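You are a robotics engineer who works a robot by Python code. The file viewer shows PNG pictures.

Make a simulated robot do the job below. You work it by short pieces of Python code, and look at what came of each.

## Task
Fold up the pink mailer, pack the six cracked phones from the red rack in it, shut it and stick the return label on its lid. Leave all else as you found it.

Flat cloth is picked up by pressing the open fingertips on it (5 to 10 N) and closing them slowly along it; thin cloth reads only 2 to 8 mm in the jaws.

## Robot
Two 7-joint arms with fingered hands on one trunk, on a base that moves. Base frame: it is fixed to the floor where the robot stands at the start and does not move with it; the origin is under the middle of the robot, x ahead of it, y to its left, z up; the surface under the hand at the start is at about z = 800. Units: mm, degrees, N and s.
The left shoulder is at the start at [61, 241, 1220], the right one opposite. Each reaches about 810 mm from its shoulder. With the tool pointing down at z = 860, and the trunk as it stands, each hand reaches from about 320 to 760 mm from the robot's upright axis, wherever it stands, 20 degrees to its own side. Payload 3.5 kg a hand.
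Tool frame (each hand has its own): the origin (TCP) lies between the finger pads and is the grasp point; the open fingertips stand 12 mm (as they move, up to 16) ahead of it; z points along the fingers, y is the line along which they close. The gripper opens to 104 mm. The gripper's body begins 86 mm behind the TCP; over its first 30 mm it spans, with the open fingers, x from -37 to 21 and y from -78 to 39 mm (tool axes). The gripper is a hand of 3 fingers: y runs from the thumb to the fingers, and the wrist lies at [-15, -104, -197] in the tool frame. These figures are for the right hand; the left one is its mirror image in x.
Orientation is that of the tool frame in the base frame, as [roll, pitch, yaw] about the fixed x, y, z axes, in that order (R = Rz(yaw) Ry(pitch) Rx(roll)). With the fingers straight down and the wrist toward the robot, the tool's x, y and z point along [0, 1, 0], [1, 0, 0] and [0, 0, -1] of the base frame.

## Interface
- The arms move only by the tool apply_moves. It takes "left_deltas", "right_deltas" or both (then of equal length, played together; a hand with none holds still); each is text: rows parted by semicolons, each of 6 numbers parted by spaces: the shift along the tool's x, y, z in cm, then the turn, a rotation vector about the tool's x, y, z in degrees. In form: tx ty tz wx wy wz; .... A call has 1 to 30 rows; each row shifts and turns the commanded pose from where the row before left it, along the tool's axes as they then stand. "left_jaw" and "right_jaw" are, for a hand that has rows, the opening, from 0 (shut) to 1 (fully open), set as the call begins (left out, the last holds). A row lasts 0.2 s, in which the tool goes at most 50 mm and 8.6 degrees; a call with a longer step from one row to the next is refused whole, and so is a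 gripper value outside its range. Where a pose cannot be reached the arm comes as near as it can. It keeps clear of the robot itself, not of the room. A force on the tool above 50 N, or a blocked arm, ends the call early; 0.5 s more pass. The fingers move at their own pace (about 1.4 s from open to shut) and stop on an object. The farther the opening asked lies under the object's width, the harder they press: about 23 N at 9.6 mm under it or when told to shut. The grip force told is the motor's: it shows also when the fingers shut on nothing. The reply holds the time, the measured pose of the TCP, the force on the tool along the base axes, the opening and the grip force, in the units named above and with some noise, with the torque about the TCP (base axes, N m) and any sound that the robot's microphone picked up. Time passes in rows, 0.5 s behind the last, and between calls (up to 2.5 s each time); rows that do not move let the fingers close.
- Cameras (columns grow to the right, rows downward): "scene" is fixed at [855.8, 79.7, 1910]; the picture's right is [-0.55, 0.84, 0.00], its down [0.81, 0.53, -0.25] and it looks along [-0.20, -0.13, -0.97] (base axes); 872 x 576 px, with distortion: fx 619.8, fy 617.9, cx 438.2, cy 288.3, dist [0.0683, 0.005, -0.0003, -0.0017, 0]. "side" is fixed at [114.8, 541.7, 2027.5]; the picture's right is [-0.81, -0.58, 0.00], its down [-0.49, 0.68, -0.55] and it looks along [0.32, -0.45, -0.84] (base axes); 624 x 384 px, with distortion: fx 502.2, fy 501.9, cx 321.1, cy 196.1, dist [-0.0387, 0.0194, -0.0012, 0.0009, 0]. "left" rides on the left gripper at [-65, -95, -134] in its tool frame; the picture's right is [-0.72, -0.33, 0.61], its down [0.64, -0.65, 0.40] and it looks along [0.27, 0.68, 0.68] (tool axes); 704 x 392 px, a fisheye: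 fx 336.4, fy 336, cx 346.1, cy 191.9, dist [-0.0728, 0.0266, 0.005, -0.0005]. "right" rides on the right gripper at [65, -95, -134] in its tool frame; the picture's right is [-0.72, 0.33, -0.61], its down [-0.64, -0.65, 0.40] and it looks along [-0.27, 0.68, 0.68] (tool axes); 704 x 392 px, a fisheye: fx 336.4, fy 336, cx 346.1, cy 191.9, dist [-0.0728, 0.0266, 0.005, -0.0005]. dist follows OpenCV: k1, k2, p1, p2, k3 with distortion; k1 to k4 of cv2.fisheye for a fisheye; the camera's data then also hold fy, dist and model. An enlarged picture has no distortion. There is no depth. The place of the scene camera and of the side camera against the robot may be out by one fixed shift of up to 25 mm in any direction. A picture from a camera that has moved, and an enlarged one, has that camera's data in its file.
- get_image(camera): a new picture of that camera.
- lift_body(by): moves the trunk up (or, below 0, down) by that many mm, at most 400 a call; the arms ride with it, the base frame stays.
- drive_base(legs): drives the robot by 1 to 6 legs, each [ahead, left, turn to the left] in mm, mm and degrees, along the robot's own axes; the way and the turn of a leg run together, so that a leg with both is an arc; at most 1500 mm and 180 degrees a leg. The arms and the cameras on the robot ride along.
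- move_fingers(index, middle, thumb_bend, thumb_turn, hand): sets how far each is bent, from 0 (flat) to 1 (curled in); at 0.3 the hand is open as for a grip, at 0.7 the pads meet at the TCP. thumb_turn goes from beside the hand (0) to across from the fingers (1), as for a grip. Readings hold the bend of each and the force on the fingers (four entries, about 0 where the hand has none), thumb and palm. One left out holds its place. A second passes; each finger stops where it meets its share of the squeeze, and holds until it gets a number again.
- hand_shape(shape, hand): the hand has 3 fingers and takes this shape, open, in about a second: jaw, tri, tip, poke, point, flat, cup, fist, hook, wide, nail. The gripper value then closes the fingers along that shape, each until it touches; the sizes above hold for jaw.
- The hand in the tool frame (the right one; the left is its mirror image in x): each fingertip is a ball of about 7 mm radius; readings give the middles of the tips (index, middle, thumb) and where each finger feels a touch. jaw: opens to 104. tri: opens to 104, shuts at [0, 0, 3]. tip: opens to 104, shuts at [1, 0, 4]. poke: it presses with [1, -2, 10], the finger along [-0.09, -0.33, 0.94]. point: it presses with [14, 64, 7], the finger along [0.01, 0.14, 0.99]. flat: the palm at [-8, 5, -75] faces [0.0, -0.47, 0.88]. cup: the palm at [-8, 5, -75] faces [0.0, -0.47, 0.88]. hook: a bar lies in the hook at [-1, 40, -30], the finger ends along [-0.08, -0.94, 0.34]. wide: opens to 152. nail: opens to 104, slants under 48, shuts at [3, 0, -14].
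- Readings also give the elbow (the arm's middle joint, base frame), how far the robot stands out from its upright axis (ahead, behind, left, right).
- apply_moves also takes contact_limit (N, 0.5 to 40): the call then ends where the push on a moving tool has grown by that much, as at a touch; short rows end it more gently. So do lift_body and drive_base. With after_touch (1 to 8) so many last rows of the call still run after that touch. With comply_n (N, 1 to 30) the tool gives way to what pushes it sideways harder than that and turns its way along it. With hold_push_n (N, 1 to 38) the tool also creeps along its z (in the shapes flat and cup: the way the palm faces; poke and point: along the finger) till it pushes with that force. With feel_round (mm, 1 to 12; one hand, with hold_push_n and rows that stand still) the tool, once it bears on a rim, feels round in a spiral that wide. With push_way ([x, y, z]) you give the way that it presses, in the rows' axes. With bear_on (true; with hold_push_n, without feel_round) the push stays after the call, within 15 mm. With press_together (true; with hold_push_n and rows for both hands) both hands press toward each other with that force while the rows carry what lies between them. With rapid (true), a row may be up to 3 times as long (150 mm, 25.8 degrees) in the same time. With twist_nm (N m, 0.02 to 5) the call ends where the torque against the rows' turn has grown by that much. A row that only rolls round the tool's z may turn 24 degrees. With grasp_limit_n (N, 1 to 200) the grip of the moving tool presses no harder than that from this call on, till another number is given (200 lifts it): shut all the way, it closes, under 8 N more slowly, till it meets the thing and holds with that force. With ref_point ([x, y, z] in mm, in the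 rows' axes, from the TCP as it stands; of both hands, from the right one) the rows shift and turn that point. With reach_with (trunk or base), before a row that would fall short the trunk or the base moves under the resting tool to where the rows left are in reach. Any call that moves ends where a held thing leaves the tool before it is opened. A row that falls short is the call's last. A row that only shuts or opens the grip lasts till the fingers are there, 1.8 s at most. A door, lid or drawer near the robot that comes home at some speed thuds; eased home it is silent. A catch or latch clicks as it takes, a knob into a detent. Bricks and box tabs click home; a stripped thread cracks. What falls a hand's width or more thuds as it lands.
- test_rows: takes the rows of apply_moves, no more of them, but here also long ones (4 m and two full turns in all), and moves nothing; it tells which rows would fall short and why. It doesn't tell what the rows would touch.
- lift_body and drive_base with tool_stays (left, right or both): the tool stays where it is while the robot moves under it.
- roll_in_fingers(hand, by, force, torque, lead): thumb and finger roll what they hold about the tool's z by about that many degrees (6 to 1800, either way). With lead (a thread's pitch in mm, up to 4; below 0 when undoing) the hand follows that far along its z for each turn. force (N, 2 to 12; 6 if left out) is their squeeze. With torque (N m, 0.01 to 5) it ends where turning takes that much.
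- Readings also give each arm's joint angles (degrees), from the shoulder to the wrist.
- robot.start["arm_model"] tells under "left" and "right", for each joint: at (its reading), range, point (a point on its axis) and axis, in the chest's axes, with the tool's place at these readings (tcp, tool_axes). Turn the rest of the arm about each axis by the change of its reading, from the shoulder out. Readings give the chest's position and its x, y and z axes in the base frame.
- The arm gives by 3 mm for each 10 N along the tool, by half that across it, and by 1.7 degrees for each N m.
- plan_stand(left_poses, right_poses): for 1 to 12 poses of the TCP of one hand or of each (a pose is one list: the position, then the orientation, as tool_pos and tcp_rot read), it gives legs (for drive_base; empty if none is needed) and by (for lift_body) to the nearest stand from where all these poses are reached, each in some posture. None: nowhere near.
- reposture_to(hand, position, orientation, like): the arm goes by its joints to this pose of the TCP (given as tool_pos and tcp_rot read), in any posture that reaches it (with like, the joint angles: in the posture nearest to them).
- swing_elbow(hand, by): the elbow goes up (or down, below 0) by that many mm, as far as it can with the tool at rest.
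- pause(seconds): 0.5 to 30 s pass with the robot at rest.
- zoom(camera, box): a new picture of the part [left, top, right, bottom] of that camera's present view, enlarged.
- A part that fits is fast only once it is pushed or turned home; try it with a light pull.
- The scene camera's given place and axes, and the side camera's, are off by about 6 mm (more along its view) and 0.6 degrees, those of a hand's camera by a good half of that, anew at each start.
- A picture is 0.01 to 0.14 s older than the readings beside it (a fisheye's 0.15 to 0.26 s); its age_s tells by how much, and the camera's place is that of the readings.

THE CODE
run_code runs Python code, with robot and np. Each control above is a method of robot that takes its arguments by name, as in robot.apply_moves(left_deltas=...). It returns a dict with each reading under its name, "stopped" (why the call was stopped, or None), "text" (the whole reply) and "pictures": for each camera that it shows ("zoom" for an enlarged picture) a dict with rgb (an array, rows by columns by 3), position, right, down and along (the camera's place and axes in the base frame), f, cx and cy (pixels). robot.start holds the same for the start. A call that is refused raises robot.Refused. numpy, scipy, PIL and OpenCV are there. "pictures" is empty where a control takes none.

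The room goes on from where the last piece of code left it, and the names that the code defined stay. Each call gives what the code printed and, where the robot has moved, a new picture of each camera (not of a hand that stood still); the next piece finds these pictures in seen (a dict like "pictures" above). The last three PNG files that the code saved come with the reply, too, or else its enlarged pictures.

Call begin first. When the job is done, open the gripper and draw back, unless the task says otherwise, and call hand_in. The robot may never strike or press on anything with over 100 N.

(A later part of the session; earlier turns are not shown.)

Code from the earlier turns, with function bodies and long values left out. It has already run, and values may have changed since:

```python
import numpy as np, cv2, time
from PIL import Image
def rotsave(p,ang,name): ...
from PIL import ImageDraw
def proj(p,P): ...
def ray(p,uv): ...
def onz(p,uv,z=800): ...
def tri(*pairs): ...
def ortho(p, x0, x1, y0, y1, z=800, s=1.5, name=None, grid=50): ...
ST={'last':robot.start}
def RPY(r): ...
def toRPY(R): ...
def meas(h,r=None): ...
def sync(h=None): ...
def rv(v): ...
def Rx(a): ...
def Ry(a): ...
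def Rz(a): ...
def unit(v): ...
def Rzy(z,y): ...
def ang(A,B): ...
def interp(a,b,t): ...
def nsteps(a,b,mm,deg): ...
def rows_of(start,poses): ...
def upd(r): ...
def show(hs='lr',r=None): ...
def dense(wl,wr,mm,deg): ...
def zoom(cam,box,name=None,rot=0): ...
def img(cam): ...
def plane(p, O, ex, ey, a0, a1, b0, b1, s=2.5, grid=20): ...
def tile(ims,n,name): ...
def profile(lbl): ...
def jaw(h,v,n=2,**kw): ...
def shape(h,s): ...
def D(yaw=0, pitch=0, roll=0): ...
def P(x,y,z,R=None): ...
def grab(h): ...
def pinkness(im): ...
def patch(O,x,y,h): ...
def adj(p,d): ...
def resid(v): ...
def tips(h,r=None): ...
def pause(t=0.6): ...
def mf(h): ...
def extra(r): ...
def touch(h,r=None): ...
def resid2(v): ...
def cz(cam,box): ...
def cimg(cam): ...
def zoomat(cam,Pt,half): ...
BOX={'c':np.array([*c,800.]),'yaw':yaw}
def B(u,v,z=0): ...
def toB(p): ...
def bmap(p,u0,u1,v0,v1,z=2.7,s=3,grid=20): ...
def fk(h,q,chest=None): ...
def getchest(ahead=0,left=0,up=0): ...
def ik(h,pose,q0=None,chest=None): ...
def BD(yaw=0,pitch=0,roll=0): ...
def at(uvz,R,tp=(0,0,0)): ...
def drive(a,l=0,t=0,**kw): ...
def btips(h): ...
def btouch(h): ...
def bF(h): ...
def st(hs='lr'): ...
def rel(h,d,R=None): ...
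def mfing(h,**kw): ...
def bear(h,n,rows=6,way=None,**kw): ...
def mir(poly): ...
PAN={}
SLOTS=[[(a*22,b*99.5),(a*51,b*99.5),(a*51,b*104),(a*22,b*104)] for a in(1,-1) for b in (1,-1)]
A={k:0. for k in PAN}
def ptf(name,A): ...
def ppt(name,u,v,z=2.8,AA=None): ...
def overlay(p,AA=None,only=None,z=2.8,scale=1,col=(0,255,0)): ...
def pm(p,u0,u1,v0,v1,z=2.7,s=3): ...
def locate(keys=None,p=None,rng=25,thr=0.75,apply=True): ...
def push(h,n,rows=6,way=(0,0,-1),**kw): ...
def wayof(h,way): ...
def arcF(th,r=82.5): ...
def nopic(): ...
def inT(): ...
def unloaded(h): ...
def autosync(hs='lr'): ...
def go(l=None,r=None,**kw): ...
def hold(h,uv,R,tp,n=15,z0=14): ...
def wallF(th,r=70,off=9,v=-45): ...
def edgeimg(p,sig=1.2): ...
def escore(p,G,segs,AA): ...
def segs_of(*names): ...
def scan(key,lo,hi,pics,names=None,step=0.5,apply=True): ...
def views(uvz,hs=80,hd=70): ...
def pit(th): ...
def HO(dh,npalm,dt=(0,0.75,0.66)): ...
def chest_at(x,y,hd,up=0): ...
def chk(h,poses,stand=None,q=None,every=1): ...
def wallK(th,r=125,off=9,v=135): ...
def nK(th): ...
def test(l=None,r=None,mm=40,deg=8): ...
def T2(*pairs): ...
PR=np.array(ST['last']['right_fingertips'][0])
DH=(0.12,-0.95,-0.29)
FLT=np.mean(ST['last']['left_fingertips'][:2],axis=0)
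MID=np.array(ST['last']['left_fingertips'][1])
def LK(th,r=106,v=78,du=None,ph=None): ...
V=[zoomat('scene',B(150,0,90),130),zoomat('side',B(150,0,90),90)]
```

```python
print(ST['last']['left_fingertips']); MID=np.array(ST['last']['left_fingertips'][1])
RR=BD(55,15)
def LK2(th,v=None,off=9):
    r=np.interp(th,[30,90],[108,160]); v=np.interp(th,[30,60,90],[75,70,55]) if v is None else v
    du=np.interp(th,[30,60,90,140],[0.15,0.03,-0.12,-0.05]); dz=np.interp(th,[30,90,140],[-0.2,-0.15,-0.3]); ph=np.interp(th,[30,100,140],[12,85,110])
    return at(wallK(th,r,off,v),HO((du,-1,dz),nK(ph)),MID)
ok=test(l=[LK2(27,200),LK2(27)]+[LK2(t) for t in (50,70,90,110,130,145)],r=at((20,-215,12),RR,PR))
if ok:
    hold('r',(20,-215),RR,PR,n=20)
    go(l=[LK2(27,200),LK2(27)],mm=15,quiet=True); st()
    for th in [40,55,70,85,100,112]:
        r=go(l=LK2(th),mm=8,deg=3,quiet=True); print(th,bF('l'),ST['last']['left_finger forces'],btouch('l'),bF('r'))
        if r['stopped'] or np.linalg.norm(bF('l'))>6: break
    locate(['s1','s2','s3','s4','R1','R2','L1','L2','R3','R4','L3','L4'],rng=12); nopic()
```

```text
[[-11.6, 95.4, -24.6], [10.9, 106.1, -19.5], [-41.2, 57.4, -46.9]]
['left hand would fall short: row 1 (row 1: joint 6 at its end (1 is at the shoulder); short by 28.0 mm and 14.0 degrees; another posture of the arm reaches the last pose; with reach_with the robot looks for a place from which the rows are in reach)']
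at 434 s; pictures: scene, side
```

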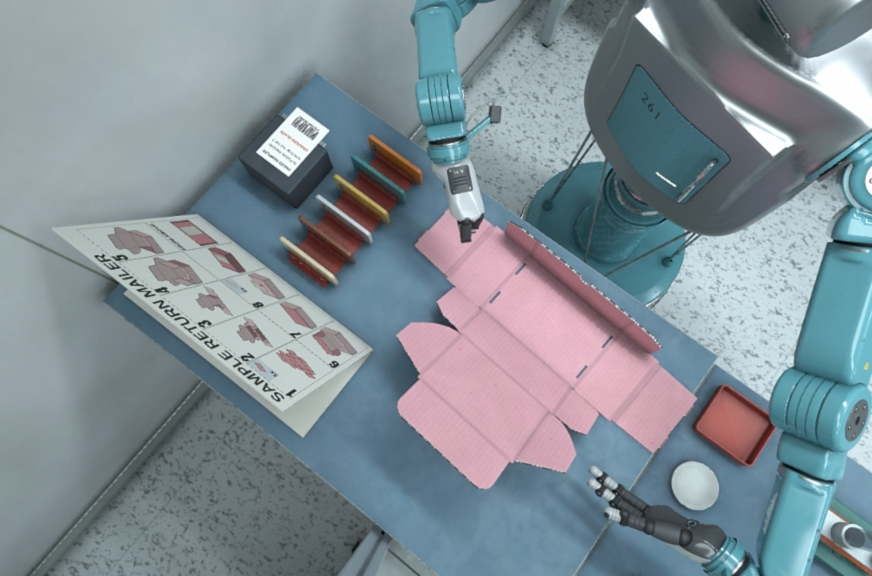

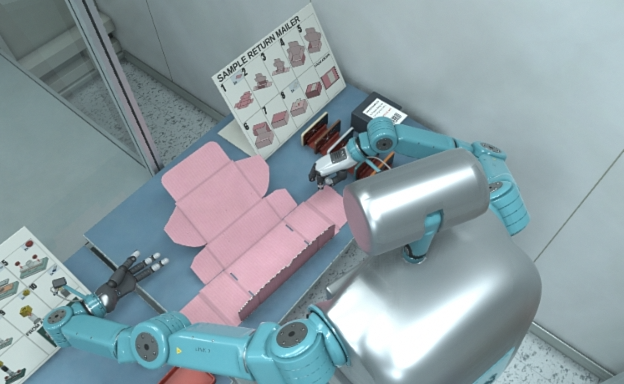

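```python
st('l'); show('l')
ok=test(l=[LK2(27,165),LK2(27)]+[LK2(t) for t in (50,70,90,110,130,145)],r=at((20,-215,12),RR,PR))
if ok:
    hold('r',(20,-215),RR,PR,n=20)
    go(l=[LK2(27,165),LK2(27)],mm=15,quiet=True); st()
    for th in [40,55,70,85,100,112]:
        r=go(l=LK2(th),mm=8,deg=3,quiet=True); print(th,bF('l'),ST['last']['left_finger forces'],btouch('l'),bF('r'))
        if r['stopped'] or np.linalg.norm(bF('l'))>6: break
    locate(['s1','s2','s3','s4','R1','R2','L1','L2','R3','R4','L3','L4'],rng=12); nopic()
```

```text
l tcp [130.5 245.9 168.4] tips [[180.5, 214.4, 88.7], [162.5, 206.8, 72.4], [201.2, 250.3, 121.8]] F [0.2 0.5 0.4] ff [0.0, 0.1, 0.1, 0.1, 0.0, 0.0] touch None
l p [711.7 362.5 968.4] rpy [-60.6  26.8 164.9] F [0.3 0.5 0.4] w 0.0 gf 0.0 dcmd [-0.3 -1.1 -1.2] 0.5 ff [0.0, 0.1, 0.1, 0.1, 0.0, 0.0] q [  65   40  -29   12  122 -116   40]
['every row is in reach']
[] None
l tcp [154.4 120.8 139.5] tips [[188.7, 85.9, 53.2], [169.1, 73.0, 43.3], [209.5, 129.3, 75.6]] F [-0.4  0.1 -0.2] ff [0.0, 0.0, 0.0, 0.0, 0.0, 0.1] touch None
r tcp [  21.8 -219.7   13.2] tips [[20.4, -218.6, 10.3], [20.5, -237.8, 56.9], [8.7, -227.5, 51.8]] F [-2.5 -2.1 20.7] ff [20.6, 0.0, 0.0, 0.0, 0.0, 0.0] touch [array([  21.6, -211.3,    3.2]), None, None]
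40 [ 0.7  0.  -0.3] [0.1, 0.4, 0.1, 0.0, 0.1, 0.0] [None, array([156.1,  95.5,  85.5]), None] [-3.3 -2.2 20.8]
55 [ 0.5 -0.1 -0.6] [0.0, 0.8, 0.0, 0.0, 0.1, 0.0] [None, array([148.1,  91.2, 112. ]), None] [-2.9 -2.7 21.1]
70 [ 0.8 -0.9 -0.8] [0.3, 0.8, 0.0, 0.1, 0.0, 0.0] [array([131.6,  70.9, 157.1]), array([122.3,  62.5, 134.8]), None] [-3.8 -1.6 20.5]
85 [ 2.1  0.7 -1.8] [0.1, 1.7, 0.0, 0.0, 0.0, 0.0] [None, array([ 86.3,  56.6, 158.2]), None] [-4.3 -1.7 20.5]
100 [ 1.4  0.9 -0.7] [0.0, 0.9, 0.0, 0.0, 0.0, 0.0] [None, array([ 41.9,  51.3, 160.6]), None] [-2.6 -2.6 20.6]
112 [0.7 1.  1.2] [0.0, 1.1, 0.1, 0.0, 0.0, 0.0] [None, array([ 12.1,  53.3, 151.9]), None] [-3.8 -2.5 20.8]
moved [-1.18, 0.49, 0.37] {'R1': 0.6, 'L1': 0.4, 'R3': 0.4, 'R4': 0.5, 'L3': 0.4, 'L4': 9.4}
at 451 s; pictures: scene, right, left, side, n.png
```

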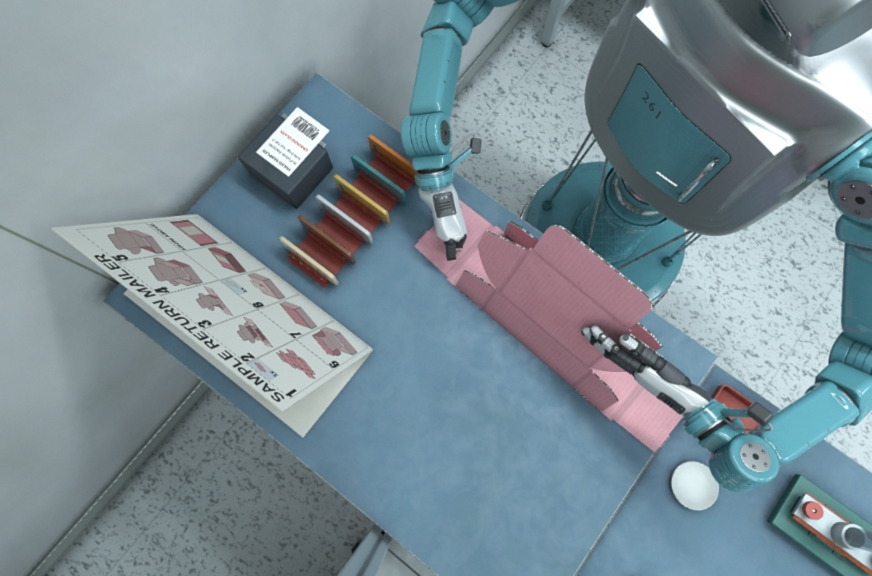

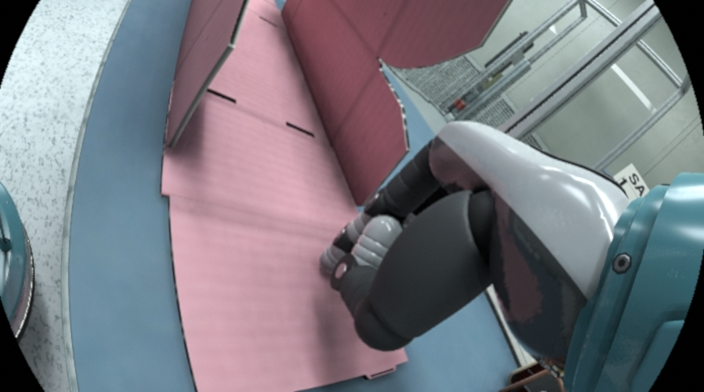

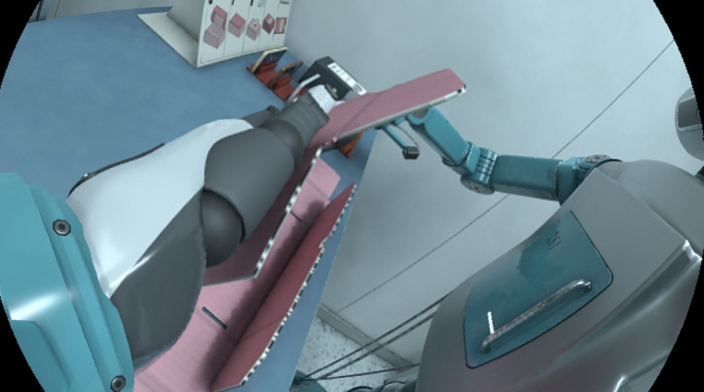

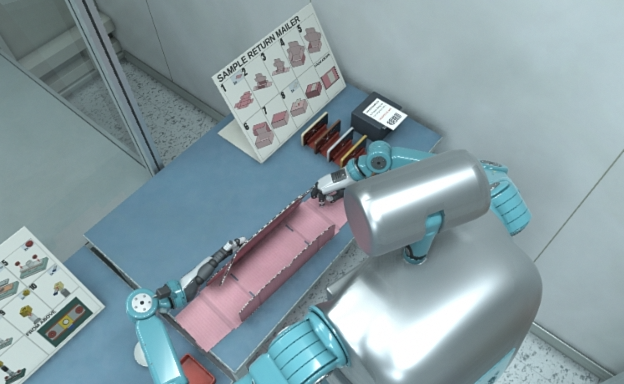

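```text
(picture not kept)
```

```python
def measK(lo,hi):
    V=[zoomat('scene',B(20,0,80),130),cz('right',[150,0,520,300]),zoomat('side',B(20,0,80),90)]
    scan('K',lo,hi,V,['eKL','eKR']); scan('lid',-25,35,V,['lid','tuck','dR']); return V
V=measK(95,120)
for th in [124,133]:
    r=go(l=LK2(th),mm=6,deg=3,quiet=True); print(th,bF('l'),ST['last']['left_finger forces'],btouch('l'),bF('r'))
V=measK(110,140)
tile([overlay(p) for p in V[:2]],2,'a.png')
```

```text
K = 108.5 each [(108.5, 0.68), (108.0, 0.59), (112.5, 0.65)]
lid = 5.5 each [(5.0, 0.68), (3.5, 0.18), (6.0, 0.69)]
124 [ 1.7 -0.7  0.9] [0.0, 1.0, 0.0, 0.0, 0.1, 0.0] [None, array([-15.6,  52.2, 137.2]), None] [-3.8 -1.7 20.3]
133 [ 1.4  0.1 -0.4] [0.0, 1.1, 0.0, 0.0, 0.0, 0.0] [None, array([-36.8,  52.2, 123.3]), None] [-2.6 -0.8 19.1]
K = 128.5 each [(129.5, 0.47), (128.0, 0.59), (113.5, 0.63)]
lid = 7.0 each [(7.5, 0.71), (6.5, 0.17), (7.0, 0.66)]
at 454 s; pictures: scene, left, side, a.png
```

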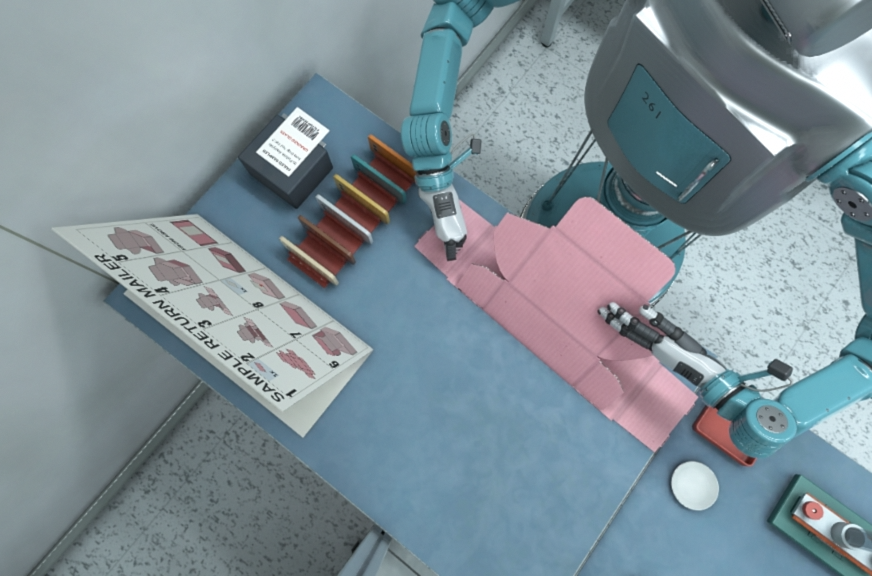

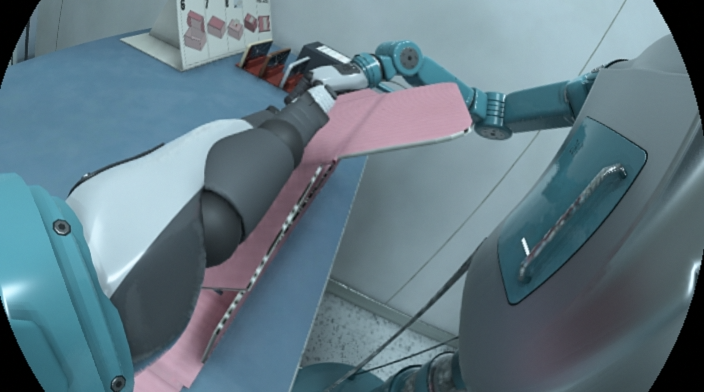

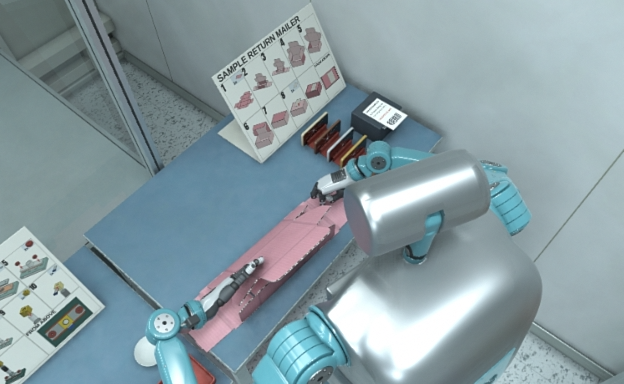

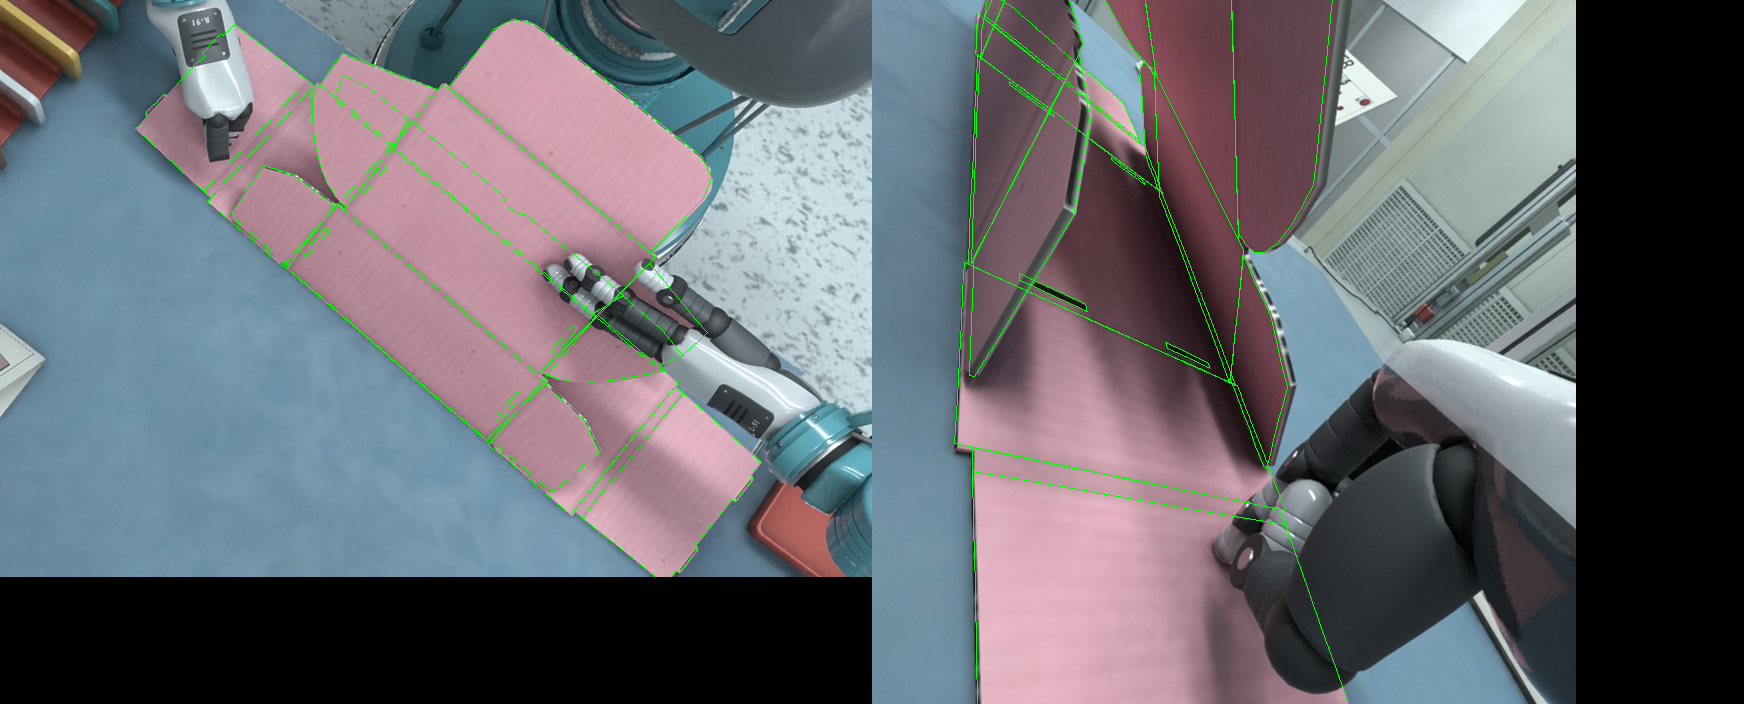

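```python
go(l=LK2(135),mm=6,deg=3,quiet=True)
go(l=[LK2(t) for t in (124,112,100,90,80,74)],mm=8,deg=4,quiet=True); print(ST['last']['left_finger forces'])
V=measK(75,100); scan('dL',0,50,V); scan('F',80,100,V[:2],['F','eFL','eFR'])
tile([overlay(p) for p in V[:2]],2,'a.png')
```

```text
[0.0, 0.0, 0.0, 0.0, 0.0, 0.0]
K = 97.0 each [(81.0, 0.55), (96.5, 0.45), (99.0, 0.43)]
lid = 2.5 each [(2.0, 0.41), (-9.0, 0.09), (26.5, 0.52)]
dL = 24.5 each [(24.5, 0.51), (23.5, 0.21), (23.5, 0.4)]
F = 86.5 each [(87.0, 0.55), (86.5, 0.22)]
at 462 s; pictures: scene, left, side, a.png
```

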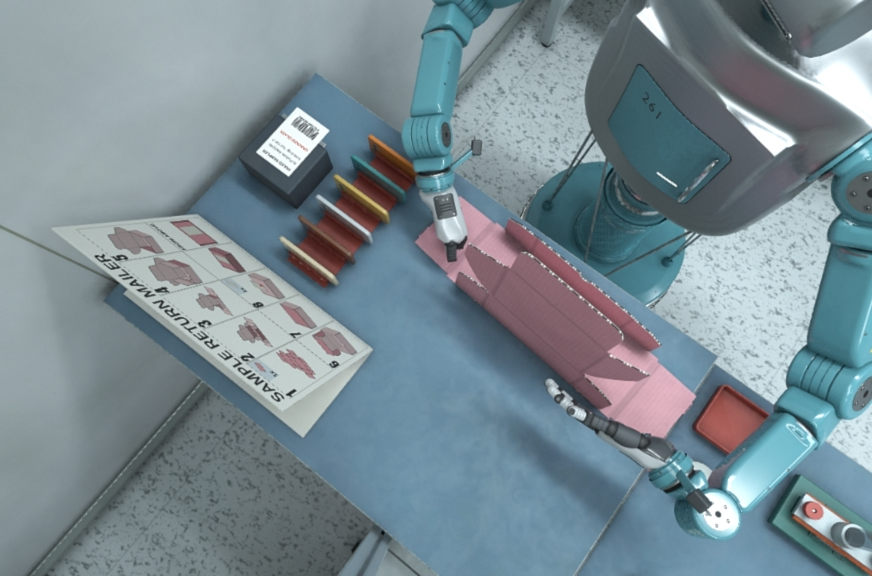

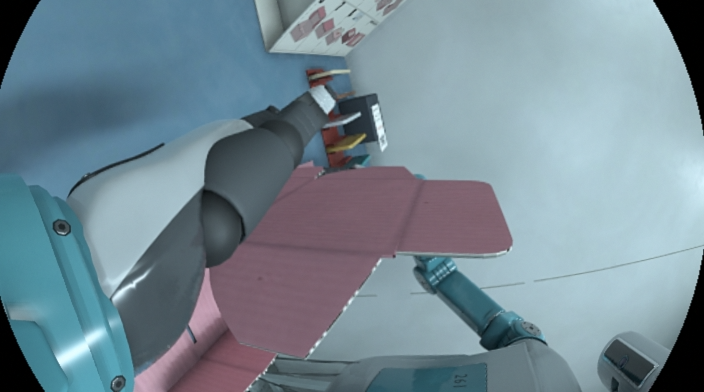

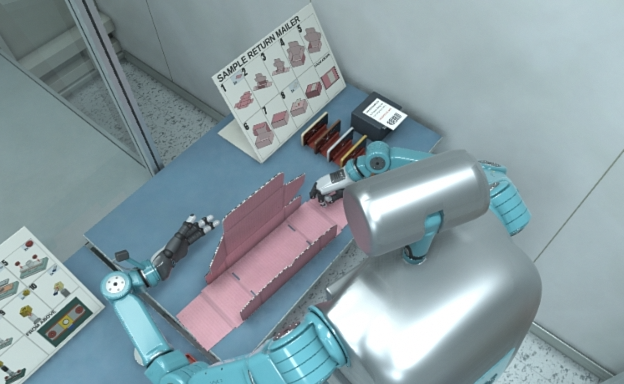

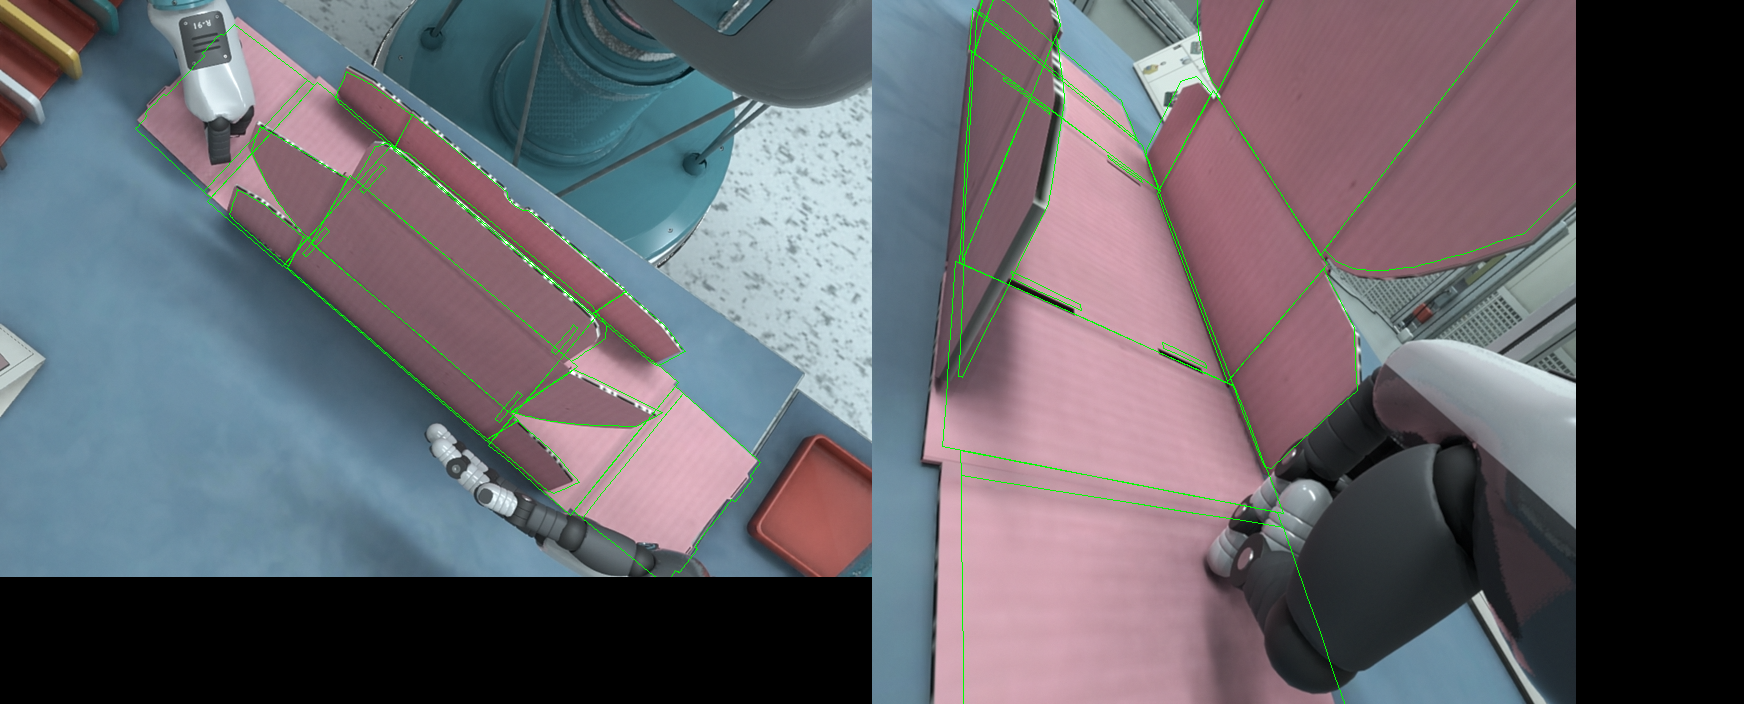

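```python
from matplotlib.path import Path as MPath
```

```text
Traceback (most recent call last):
  File "code58", line 2, in <module>
    from matplotlib.path import Path as MPath
ModuleNotFoundError: No module named 'matplotlib'
at 462 s; pictures: none, as the robot has not moved
```

```python
def inpoly(pts,poly):
    poly=np.asarray(poly,float); x,y=pts[:,0],pts[:,1]; c=np.zeros(len(pts),bool)
    for (x1,y1),(x2,y2) in zip(poly,np.roll(poly,-1,0)):
        if y1==y2: continue
        c^=((y1>y)!=(y2>y))&(x<(x2-x1)*(y-y1)/(y2-y1)+x1)
    return c
SAMP=[]
for n in PAN:
    poly=PAN[n][3]
    for a,b in zip(poly,poly[1:]+poly[:1]):
        a=np.array(a,float);b=np.array(b,float);L=np.linalg.norm(b-a)
        if L<10: continue
        free=any(s[0]==n and tuple(s[1])==tuple(a) and tuple(s[2])==tuple(b) for s in (segs_of(n) if n!='base' else []))
        ishinge=(n!='base' and not free and all(abs(q[0 if PAN[n][2][0]==0 else 1]-PAN[n][1][0 if PAN[n][2][0]==0 else 1])<0.1 for q in (a,b)))
        if not(free or ishinge): continue
        k=max(2,int(L/7))
        for t in (np.arange(k)+0.5)/k: SAMP.append((n,a+(b-a)*t,(b-a)/L,0 if free else 1))
for s_ in SLOTS:
    for a,b in zip(s_,s_[1:]+s_[:1]):
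        a=np.array(a,float);b=np.array(b,float);L=np.linalg.norm(b-a); k=8 if L>10 else 2
        for t in (np.arange(k)+0.5)/k: SAMP.append(('base',a+(b-a)*t,(b-a)/L,2))
SN=np.array([s[0] for s in SAMP]); SP=np.array([[*s[1],0] for s in SAMP]); SDIR=np.array([[*s[2],0] for s in SAMP]); SK=np.array([s[3] for s in SAMP])
def samp3(AA,box,z):
    Pw=np.zeros_like(SP); Dw=np.zeros_like(SP); Rb=Rz(box[2])
    for n in PAN:
        m=SN==n
        if m.any():
            R,t=ptf(n,AA); Pw[m]=(SP[m]+[0,0,z])@R.T+t; Dw[m]=SDIR[m]@R.T
    return Pw@Rb.T+[box[0],box[1],800],Dw@Rb.T
def visible(p,AA,box):
    Pw,_=samp3(AA,box,1.4); Rb=Rz(box[2]); Pb=(Pw-[box[0],box[1],800])@Rb; cb=(p['position']-[box[0],box[1],800])@Rb; vis=np.ones(len(Pb),bool)
    for n in PAN:
        R,t=ptf(n,AA); c=R.T@(cb-t); Q=(Pb-t)@R; den=c[2]-Q[:,2]; s=(1.4-Q[:,2])/np.where(np.abs(den)<1e-9,1e-9,den); X=Q+(c-Q)*s[:,None]
        vis&=~((s>0)&(s<1)&(np.linalg.norm(X-Q,axis=1)>4)&inpoly(X,PAN[n][3])&(SN!=n))
    uv=proj(p,Pw); h,w=p['rgb'].shape[:2]
    vis&=(uv[:,0]>3)&(uv[:,0]<w-3)&(uv[:,1]>3)&(uv[:,1]<h-3)&((Pw-p['position'])@p['along']>10)
    ang_=np.array([abs(AA.get(n,0)) for n in SN]); vis&=(SK!=1)|(ang_>30)
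    return vis
def fit(pics,keys,pose=True,rng=(6,3,1.5),quiet=False):
    from scipy.optimize import minimize
    x=np.array([A[k] for k in keys]+([BOX['c'][0],BOX['c'][1],BOX['yaw']] if pose else []),float); sc=np.array([1.0]*len(keys)+([1,1,0.4] if pose else []))
    def unpack(x):
        AA=dict(A); AA.update(zip(keys,x[:len(keys)])); return AA,(x[len(keys):] if pose else np.array([BOX['c'][0],BOX['c'][1],BOX['yaw']]))
    pre=[]
    for p in pics:
        f=np.log(p['rgb'].astype(np.float32)+8); pk=cv2.dilate((pinkness(cv2.GaussianBlur(p['rgb'],(0,0),1))>0.65).astype(np.uint8),np.ones((13,13),np.uint8)).astype(np.float32)
        pre.append((f,pk,p['f']/np.linalg.norm(B(0,0,40)-p['position'])))
    for R_ in rng:
        AA,box=unpack(x); vis=[visible(p,AA,box) for p in pics]; Gs=[]
        for f,pk,ppm in pre:
            g=cv2.GaussianBlur(f,(0,0),1.0); gx=cv2.Sobel(g,cv2.CV_32F,1,0); gy=cv2.Sobel(g,cv2.CV_32F,0,1)
            J=np.stack([(gx*gx).sum(2),(gx*gy).sum(2),(gy*gy).sum(2)],2); mag=np.sqrt(J[...,0]+J[...,2])+1e-6
            J*=(np.minimum(mag,0.7)/mag**2*pk)[...,None]; Gs.append(cv2.GaussianBlur(J,(0,0),max(0.8,R_*ppm*0.3)))
        def score(x):
            AA,box=unpack(x); tot=0
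            for z in (0.2,2.6):
                Pw,Dw=samp3(AA,box,z)
                for p,G,m in zip(pics,Gs,vis):
                    if not m.any(): continue
                    uv=proj(p,Pw[m]); d=proj(p,Pw[m]+Dw[m])-uv; d/=np.linalg.norm(d,axis=1,keepdims=True)+1e-9; q=uv.astype(np.float32)[None]
                    J=cv2.remap(G,q[...,0],q[...,1],cv2.INTER_LINEAR)[0]; tot+=(J[:,0]*d[:,1]**2-2*J[:,1]*d[:,0]*d[:,1]+J[:,2]*d[:,0]**2).sum()
            return tot
        for it in range(2):
            for i in list(range(len(x)))[::-1] if pose else range(len(x)):
                c=np.linspace(-R_,R_,9)*sc[i]; s=[score(x+np.eye(len(x))[i]*d)-0.002*abs(d) for d in c]; x[i]+=c[int(np.argmax(s))]
    AA,box=unpack(x); A.update({k:float(v_) for k,v_ in AA.items()})
    d=toB([box[0],box[1],800])[:2]; dy=box[2]-BOX['yaw']; BOX['c']=np.array([box[0],box[1],800.]); BOX['yaw']=float(box[2])
    if not quiet: print('fit',{k:round(A[k],1) for k in keys},'moved',np.round(d,1),round(dy,2))
def overlay(p,AA=None,scale=1,col=(0,255,0),only=None):
    AA=AA or A; box=[BOX['c'][0],BOX['c'][1],BOX['yaw']]; I=Image.fromarray(p['rgb']); I=I.resize((int(I.width*scale),int(I.height*scale)),Image.BICUBIC); d=ImageDraw.Draw(I)
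    m=visible(p,AA,box); Pw,Dw=samp3(AA,box,1.4)
    for a,b in zip(proj(p,Pw[m]-Dw[m]*1.5),proj(p,Pw[m]+Dw[m]*1.5)): d.line([tuple((a+.5)*scale-.5),tuple((b+.5)*scale-.5)],fill=col)
    return I
t0=time.time(); V=[zoomat('scene',B(20,0,80),150),zoomat('side',B(20,0,80),100),cz('right',[150,0,520,300])]
fit(V,['K','lid','dL','F','dR','tuck']); print(time.time()-t0)
tile([overlay(p) for p in V[:2]],2,'a.png')
```

```text
fit {'K': 97.0, 'lid': 1.8, 'dL': 21.5, 'F': 89.1, 'dR': -1.9, 'tuck': -1.9} moved [-2.4 -4.1] -0.6
9.693398475646973
at 462 s; pictures: a.png
```

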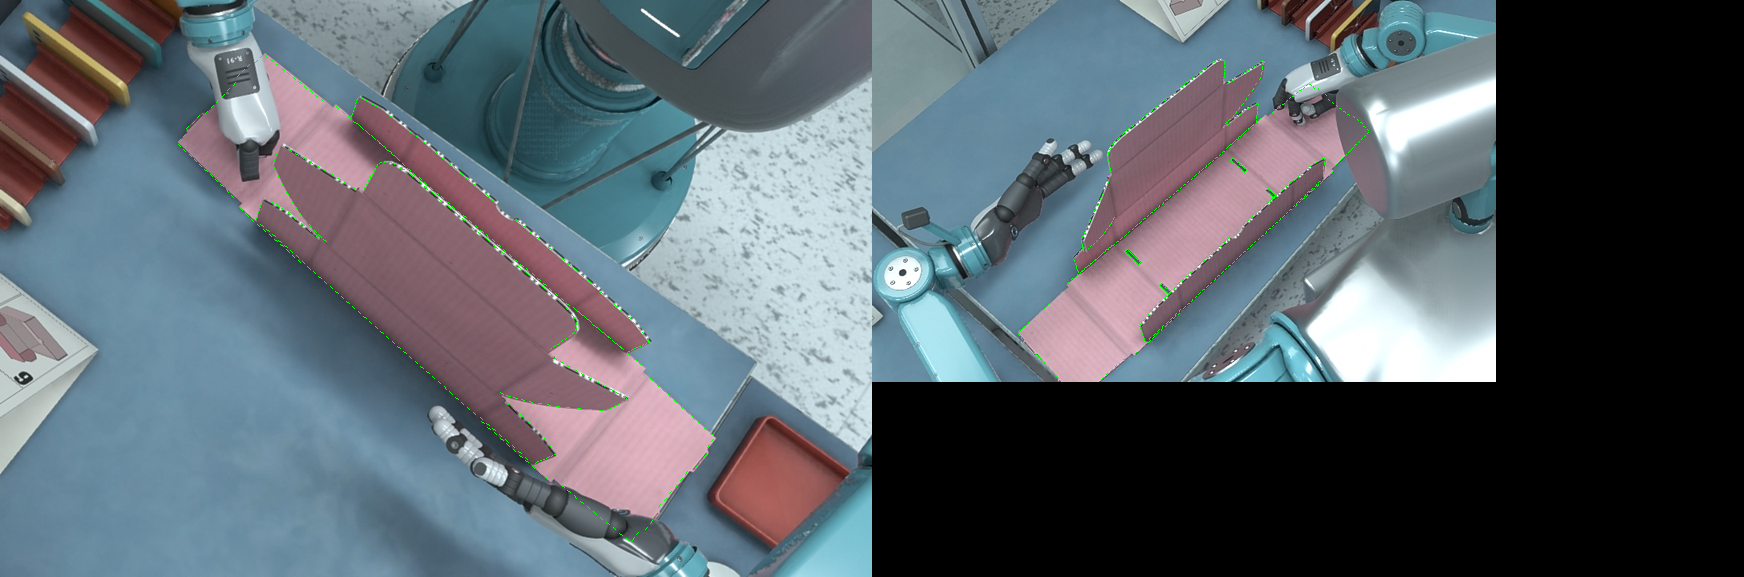

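```python
def AAw(**kw): AA=dict(A); AA.update(kw); return AA
RLp=HO((0.4,-0.88,-0.25),nK(100))
c0=ppt('dL',225,150,z=14); print(c0)
def pb(K,dL,lid=0): return at(ppt('dL',225,150,z=10.4,AA=AAw(K=K,dL=dL,lid=lid)),RLp,MID)
W=[rel('l',(0,70,10)),at((100,195,160),HO((0.15,-0.95,-0.25),nK(80)),MID),at((-15,195,160),RLp,MID),at(c0+[-12,0,0],RLp,MID)]
if test(l=W+[pb(70,-10)]):
    go(l=W,mm=20,quiet=True); st('l')
    for K,dL,ld in [(92,12,0),(85,0,-3),(78,-8,-5),(72,-14,-6)]:
        go(l=pb(K,dL,ld),mm=6,quiet=True); print(K,dL,bF('l'),ST['last']['left_finger forces'],btouch('l'))
    V=[zoomat('scene',B(40,0,80),150),zoomat('side',B(40,0,80),100)]; A0=dict(A); A.update(K=76,lid=-6,dL=-5); fit(V,['K','lid','dL'],rng=(10,6,3,1.5)); I1=overlay(V[1])
    go(l=at(c0+[-12,0,0],RLp,MID),mm=8,quiet=True)
    V=[zoomat('scene',B(40,0,80),150),zoomat('side',B(40,0,80),100)]; A.update(K=92,lid=0,dL=15); fit(V,['K','lid','dL'],rng=(8,4,1.5))
    tile([I1,overlay(V[1])],2,'a.png')
```

```text
[ 17.5 141.7 150.9]
['every row is in reach']
l tcp [-97.9 170.8 153.9] tips [[-3.3, 144.5, 172.8], [7.1, 143.9, 150.3], [-33.9, 170.1, 209.5]] F [ 0.4 -0.2 -0.3] ff [0.1, 0.0, 0.0, 0.0, 0.1, 0.0] touch None
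92 12 [-0.4 -0.6  0.5] [0.0, 0.0, 0.1, 0.0, 0.1, 0.1] None
85 0 [0.1 0.2 0.1] [0.1, 0.3, 0.0, 0.0, 0.1, 0.1] [None, array([ 82.3, 153.4, 156.2]), None]
78 -8 [-0.   0.2  1.4] [0.0, 0.4, 0.0, 0.0, 0.0, 0.0] [None, array([112. , 154.4, 151. ]), None]
72 -14 [-0.8  0.3  0.6] [0.1, 0.4, 0.0, 0.0, 0.0, 0.0] [None, array([134.1, 153.4, 144.8]), None]
fit {'K': 76.0, 'lid': 4.4, 'dL': -22.5} moved [-0.8  0.3] -0.15
fit {'K': 96.0, 'lid': 4.4, 'dL': 29.2} moved [ 0.1 -0.4] 0.0
at 476 s; pictures: scene, left, side, a.png
```

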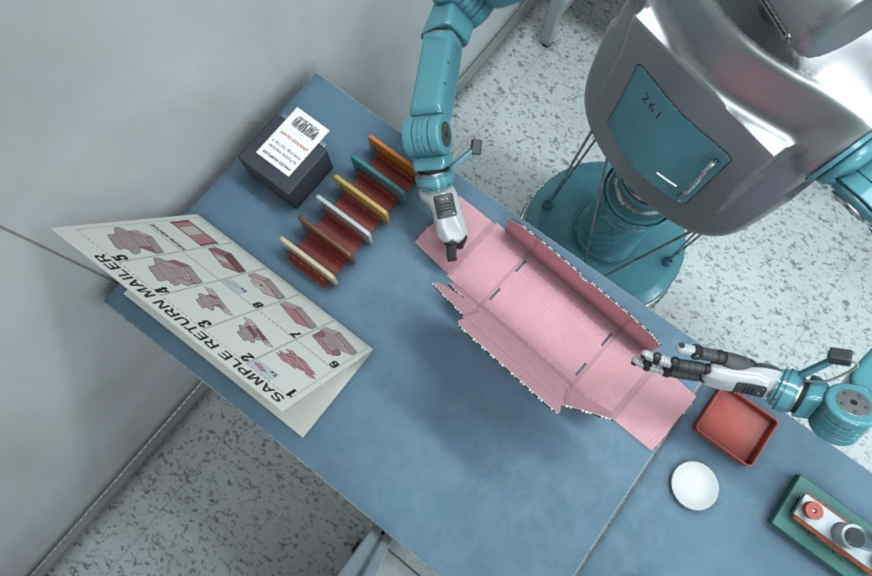

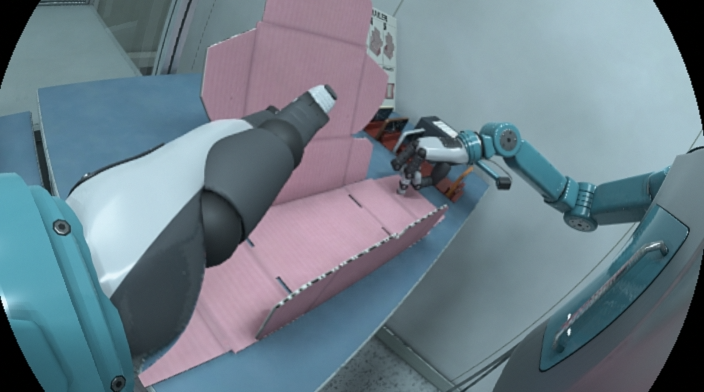

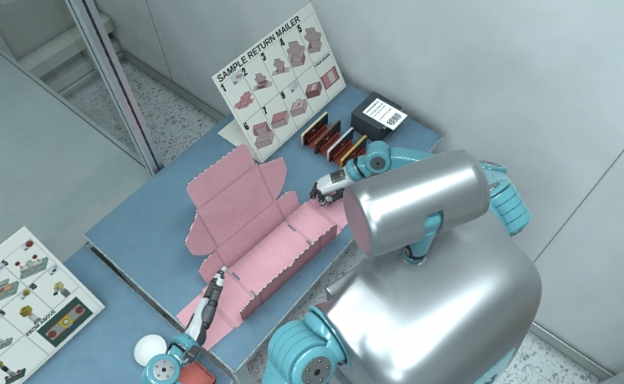

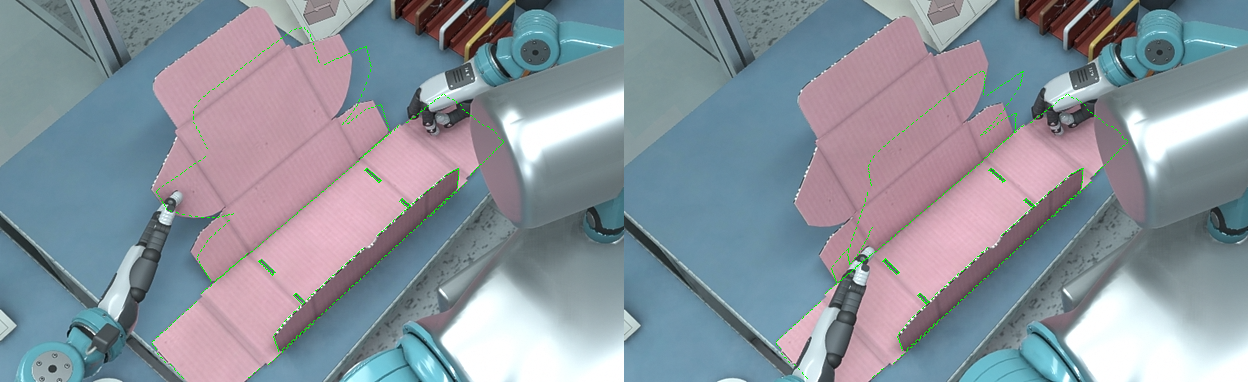

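```python
A.update(K=72,lid=0,dL=20); scan('K',55,90,V,['eKL','eKR','lid','tuck','dR']); fit(V,['K','lid','dL'],rng=(6,3,1.5))
tile([overlay(p) for p in V],2,'a.png')
```

```text
K = 70.5 each [(70.5, 0.49), (70.5, 0.72)]
fit {'K': 70.5, 'lid': 0.0, 'dL': 22.6} moved [-0.1  0.4] 0.0
at 476 s; pictures: a.png
```

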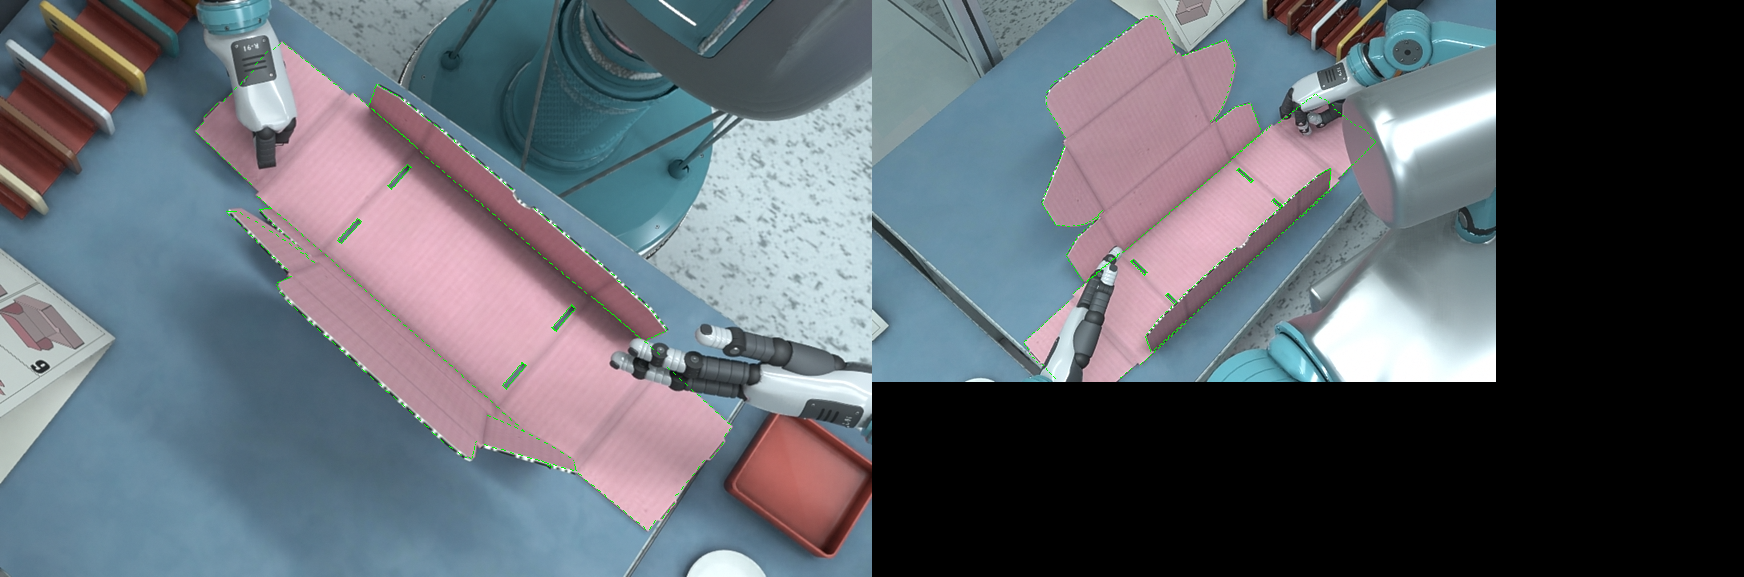

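```python
W=[at((0,200,160),RLp,MID),at((110,200,150),HO((0.2,-0.95,-0.25),nK(70)),MID),LK2(58,190),LK2(58)]
def restK():
    go(l=[LK2(t) for t in (110,98,86,74,66)],mm=10,deg=4,quiet=True); pause(0.5)
    V=[zoomat('scene',B(40,0,80),150),zoomat('side',B(40,0,80),100)]; A['lid']=0; scan('K',68,104,V,['eKL','eKR','lid','tuck','dR']); fit(V,['K','lid'],rng=(3,1.5)); return V
if test(l=W):
    go(l=W,mm=20,quiet=True)
    for th in [75,90,105,115,122]:
        go(l=LK2(th),mm=8,deg=3,quiet=True); print(th,bF('l'),ST['last']['left_finger forces'],bF('r'))
    V=restK()
nopic()
```

```text
['every row is in reach']
75 [0.4 0.9 0.2] [0.0, 0.1, 0.1, 0.1, 0.0, 0.1] [ 0.6  1.4 21.4]
90 [ 0.9  0.8 -0.3] [0.0, 0.3, 0.0, 0.0, 0.0, 0.0] [-0.3  0.8 21.3]
105 [ 0.6 -0.   0.5] [0.0, 0.4, 0.1, 0.0, 0.1, 0.0] [ 1.3  2.1 19.8]
115 [ 0.6 -0.2  0.5] [0.0, 0.3, 0.0, 0.0, 0.0, 0.1] [ 2.8  3.  19.7]
122 [1.  0.5 0.7] [0.0, 0.7, 0.1, 0.0, 0.0, 0.0] [ 1.1  3.4 19.5]
K = 89.5 each [(79.0, 0.67), (90.0, 0.65)]
fit {'K': 89.5, 'lid': 0.4} moved [ 0.4 -0.3] 0.0
at 494 s; pictures: scene, left, side, n.png
```

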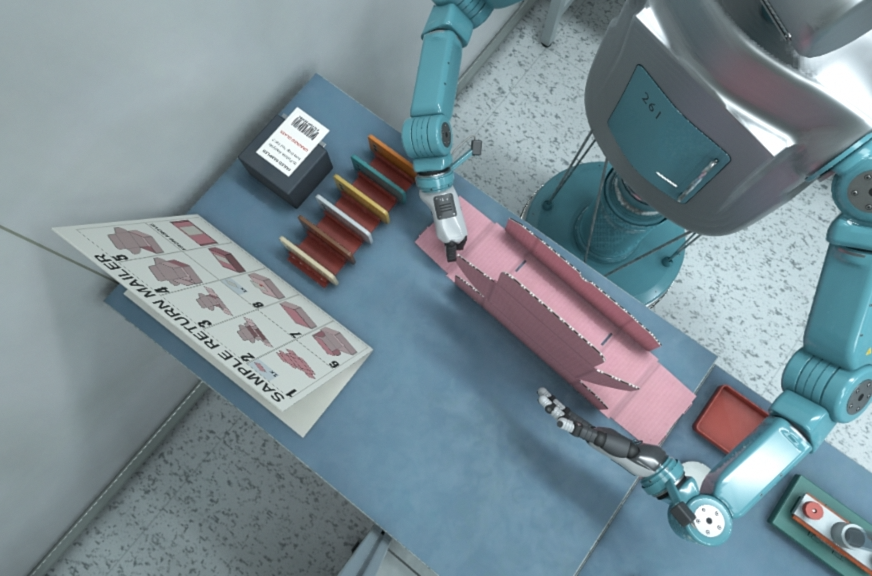

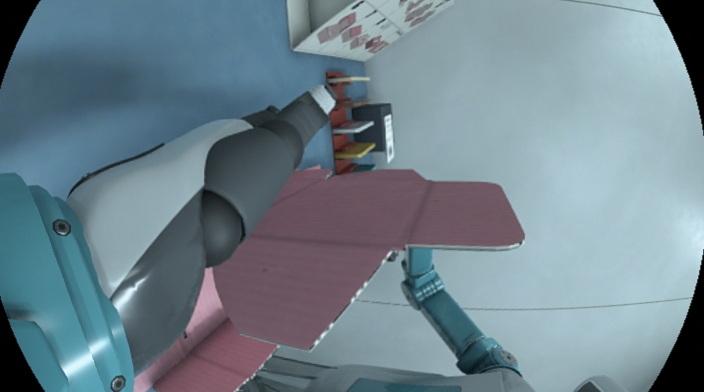

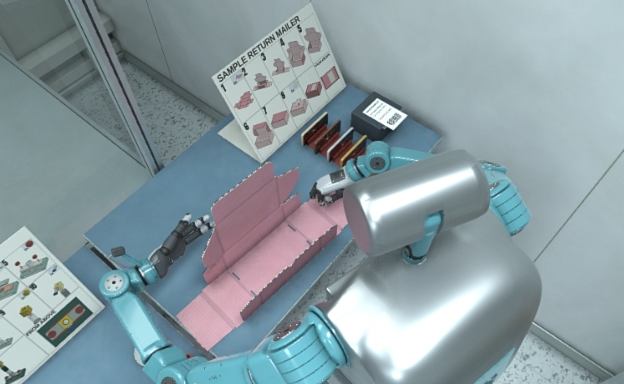

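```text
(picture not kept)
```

```python
go(l=[LK2(62,190),at((115,200,90),HO((0.15,-0.92,-0.38),nK(85)),MID)],mm=20,quiet=True)
go(r=rel('r',(0,0,25)),quiet=True); sync('r')
RR=BD(45,0)
go(r=[at((-10,-200,125),BD(50,5),PR),at((-5,-25,125),RR,PR),at((-5,-25,60),RR,PR)],quiet=True)
hold('r',(-5,-25),RR,PR,n=12)
def look(keys,uvz=(0,0,60),extra_=(),rng=(6,3,1.5),pose=True,hs=130,hd=90):
    V=[zoomat('scene',B(*uvz),hs),zoomat('side',B(*uvz),hd)]+[cimg(c) for c in extra_]; fit(V,keys,rng=rng,pose=pose); return V
V=look(['K','F'])
def earP(e,phi,rr=50,hz=28,off=9):
    su=1 if e[1]=='K' else -1; sv=1 if e[2]=='L' else -1
    return ppt(e,su*(69.3+hz),sv*(105.3+rr),z=1.4-off,AA=AAw(**{e:phi}))
RE=HO((0.1,-0.92,-0.38),nK(90))
W=[at(earP('eKL',-15)+[0,30,0],RE,MID),at(earP('eKL',-12),RE,MID)]
if test(l=W+[at(earP('eKL',p),RE,MID) for p in (30,60,90,125)]):
    go(l=W,mm=15,quiet=True); st('l')
    for p in [15,35,60,90,110,125]:
        ps=[p-10,p]
        go(l=[at(earP('eKL',q),RE,MID) for q in ps],mm=6,quiet=True); print(p,bF('l'),ST['last']['left_finger forces'],btouch('l'))
    go(l=[at(earP('eKL',q),RE,MID) for q in (110,95,80,65)]+[at(earP('eKL',65)+[0,50,10],RE,MID)],mm=8,quiet=True)
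    V=[zoomat('scene',B(0,60,60),100),zoomat('side',B(0,60,60),70),cimg('right')]; scan('eKL',50,120,V); fit(V,['K','F','eKL'],rng=(3,1.5))
    tile([overlay(p) for p in V[:2]],2,'a.png')
```

```text
[] None
fit {'K': 89.5, 'F': 89.5} moved [-0.4 -0.1] 0.0
['every row is in reach']
l tcp [ -3.5 201.4  62.2] tips [[83.9, 153.6, 53.7], [87.5, 153.6, 29.6], [70.7, 181.7, 98.3]] F [-0.4 -0.4 -0.3] ff [0.0, 0.0, 0.0, 0.1, 0.0, 0.0] touch None
15 [ 0.8  0.4 -0.4] [0.8, 0.0, 0.1, 0.1, 0.0, 0.0] [array([ 55.9, 158.4,  54.2]), None, None]
35 [1.8 1.9 0.2] [1.4, 0.1, 0.1, 0.0, 0.0, 0.1] [array([ 38.3, 151.9,  54.9]), None, None]
60 [1.9 3.  0. ] [3.4, 0.0, 0.1, 0.1, 0.0, 0.0] [array([ 21.1, 140.1,  55. ]), None, None]
90 [6.1 8.2 1.2] [2.7, 5.7, 0.1, 0.0, 0.0, 0.0] [array([ 20.1, 121.2,  57.4]), array([ 24.1, 119.3,  30.6]), None]
110 [3.7 5.7 0. ] [2.1, 3.8, 0.1, 0.0, 0.1, 0.0] [array([15.1, 99.8, 54.6]), array([18.7, 98.4, 32.7]), None]
125 [4.3 4.6 0.7] [2.6, 1.9, 0.1, 0.0, 0.1, 0.1] [array([17. , 87. , 55.5]), array([19. , 87.1, 30.5]), None]
eKL = 58.5 each [(85.0, 0.21), (58.5, 0.36), (106.0, 0.16)]
fit {'K': 89.1, 'F': 94.0, 'eKL': 52.1} moved [ 2.5 -6.4] 2.7
at 519 s; pictures: scene, right, left, side, a.png
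```

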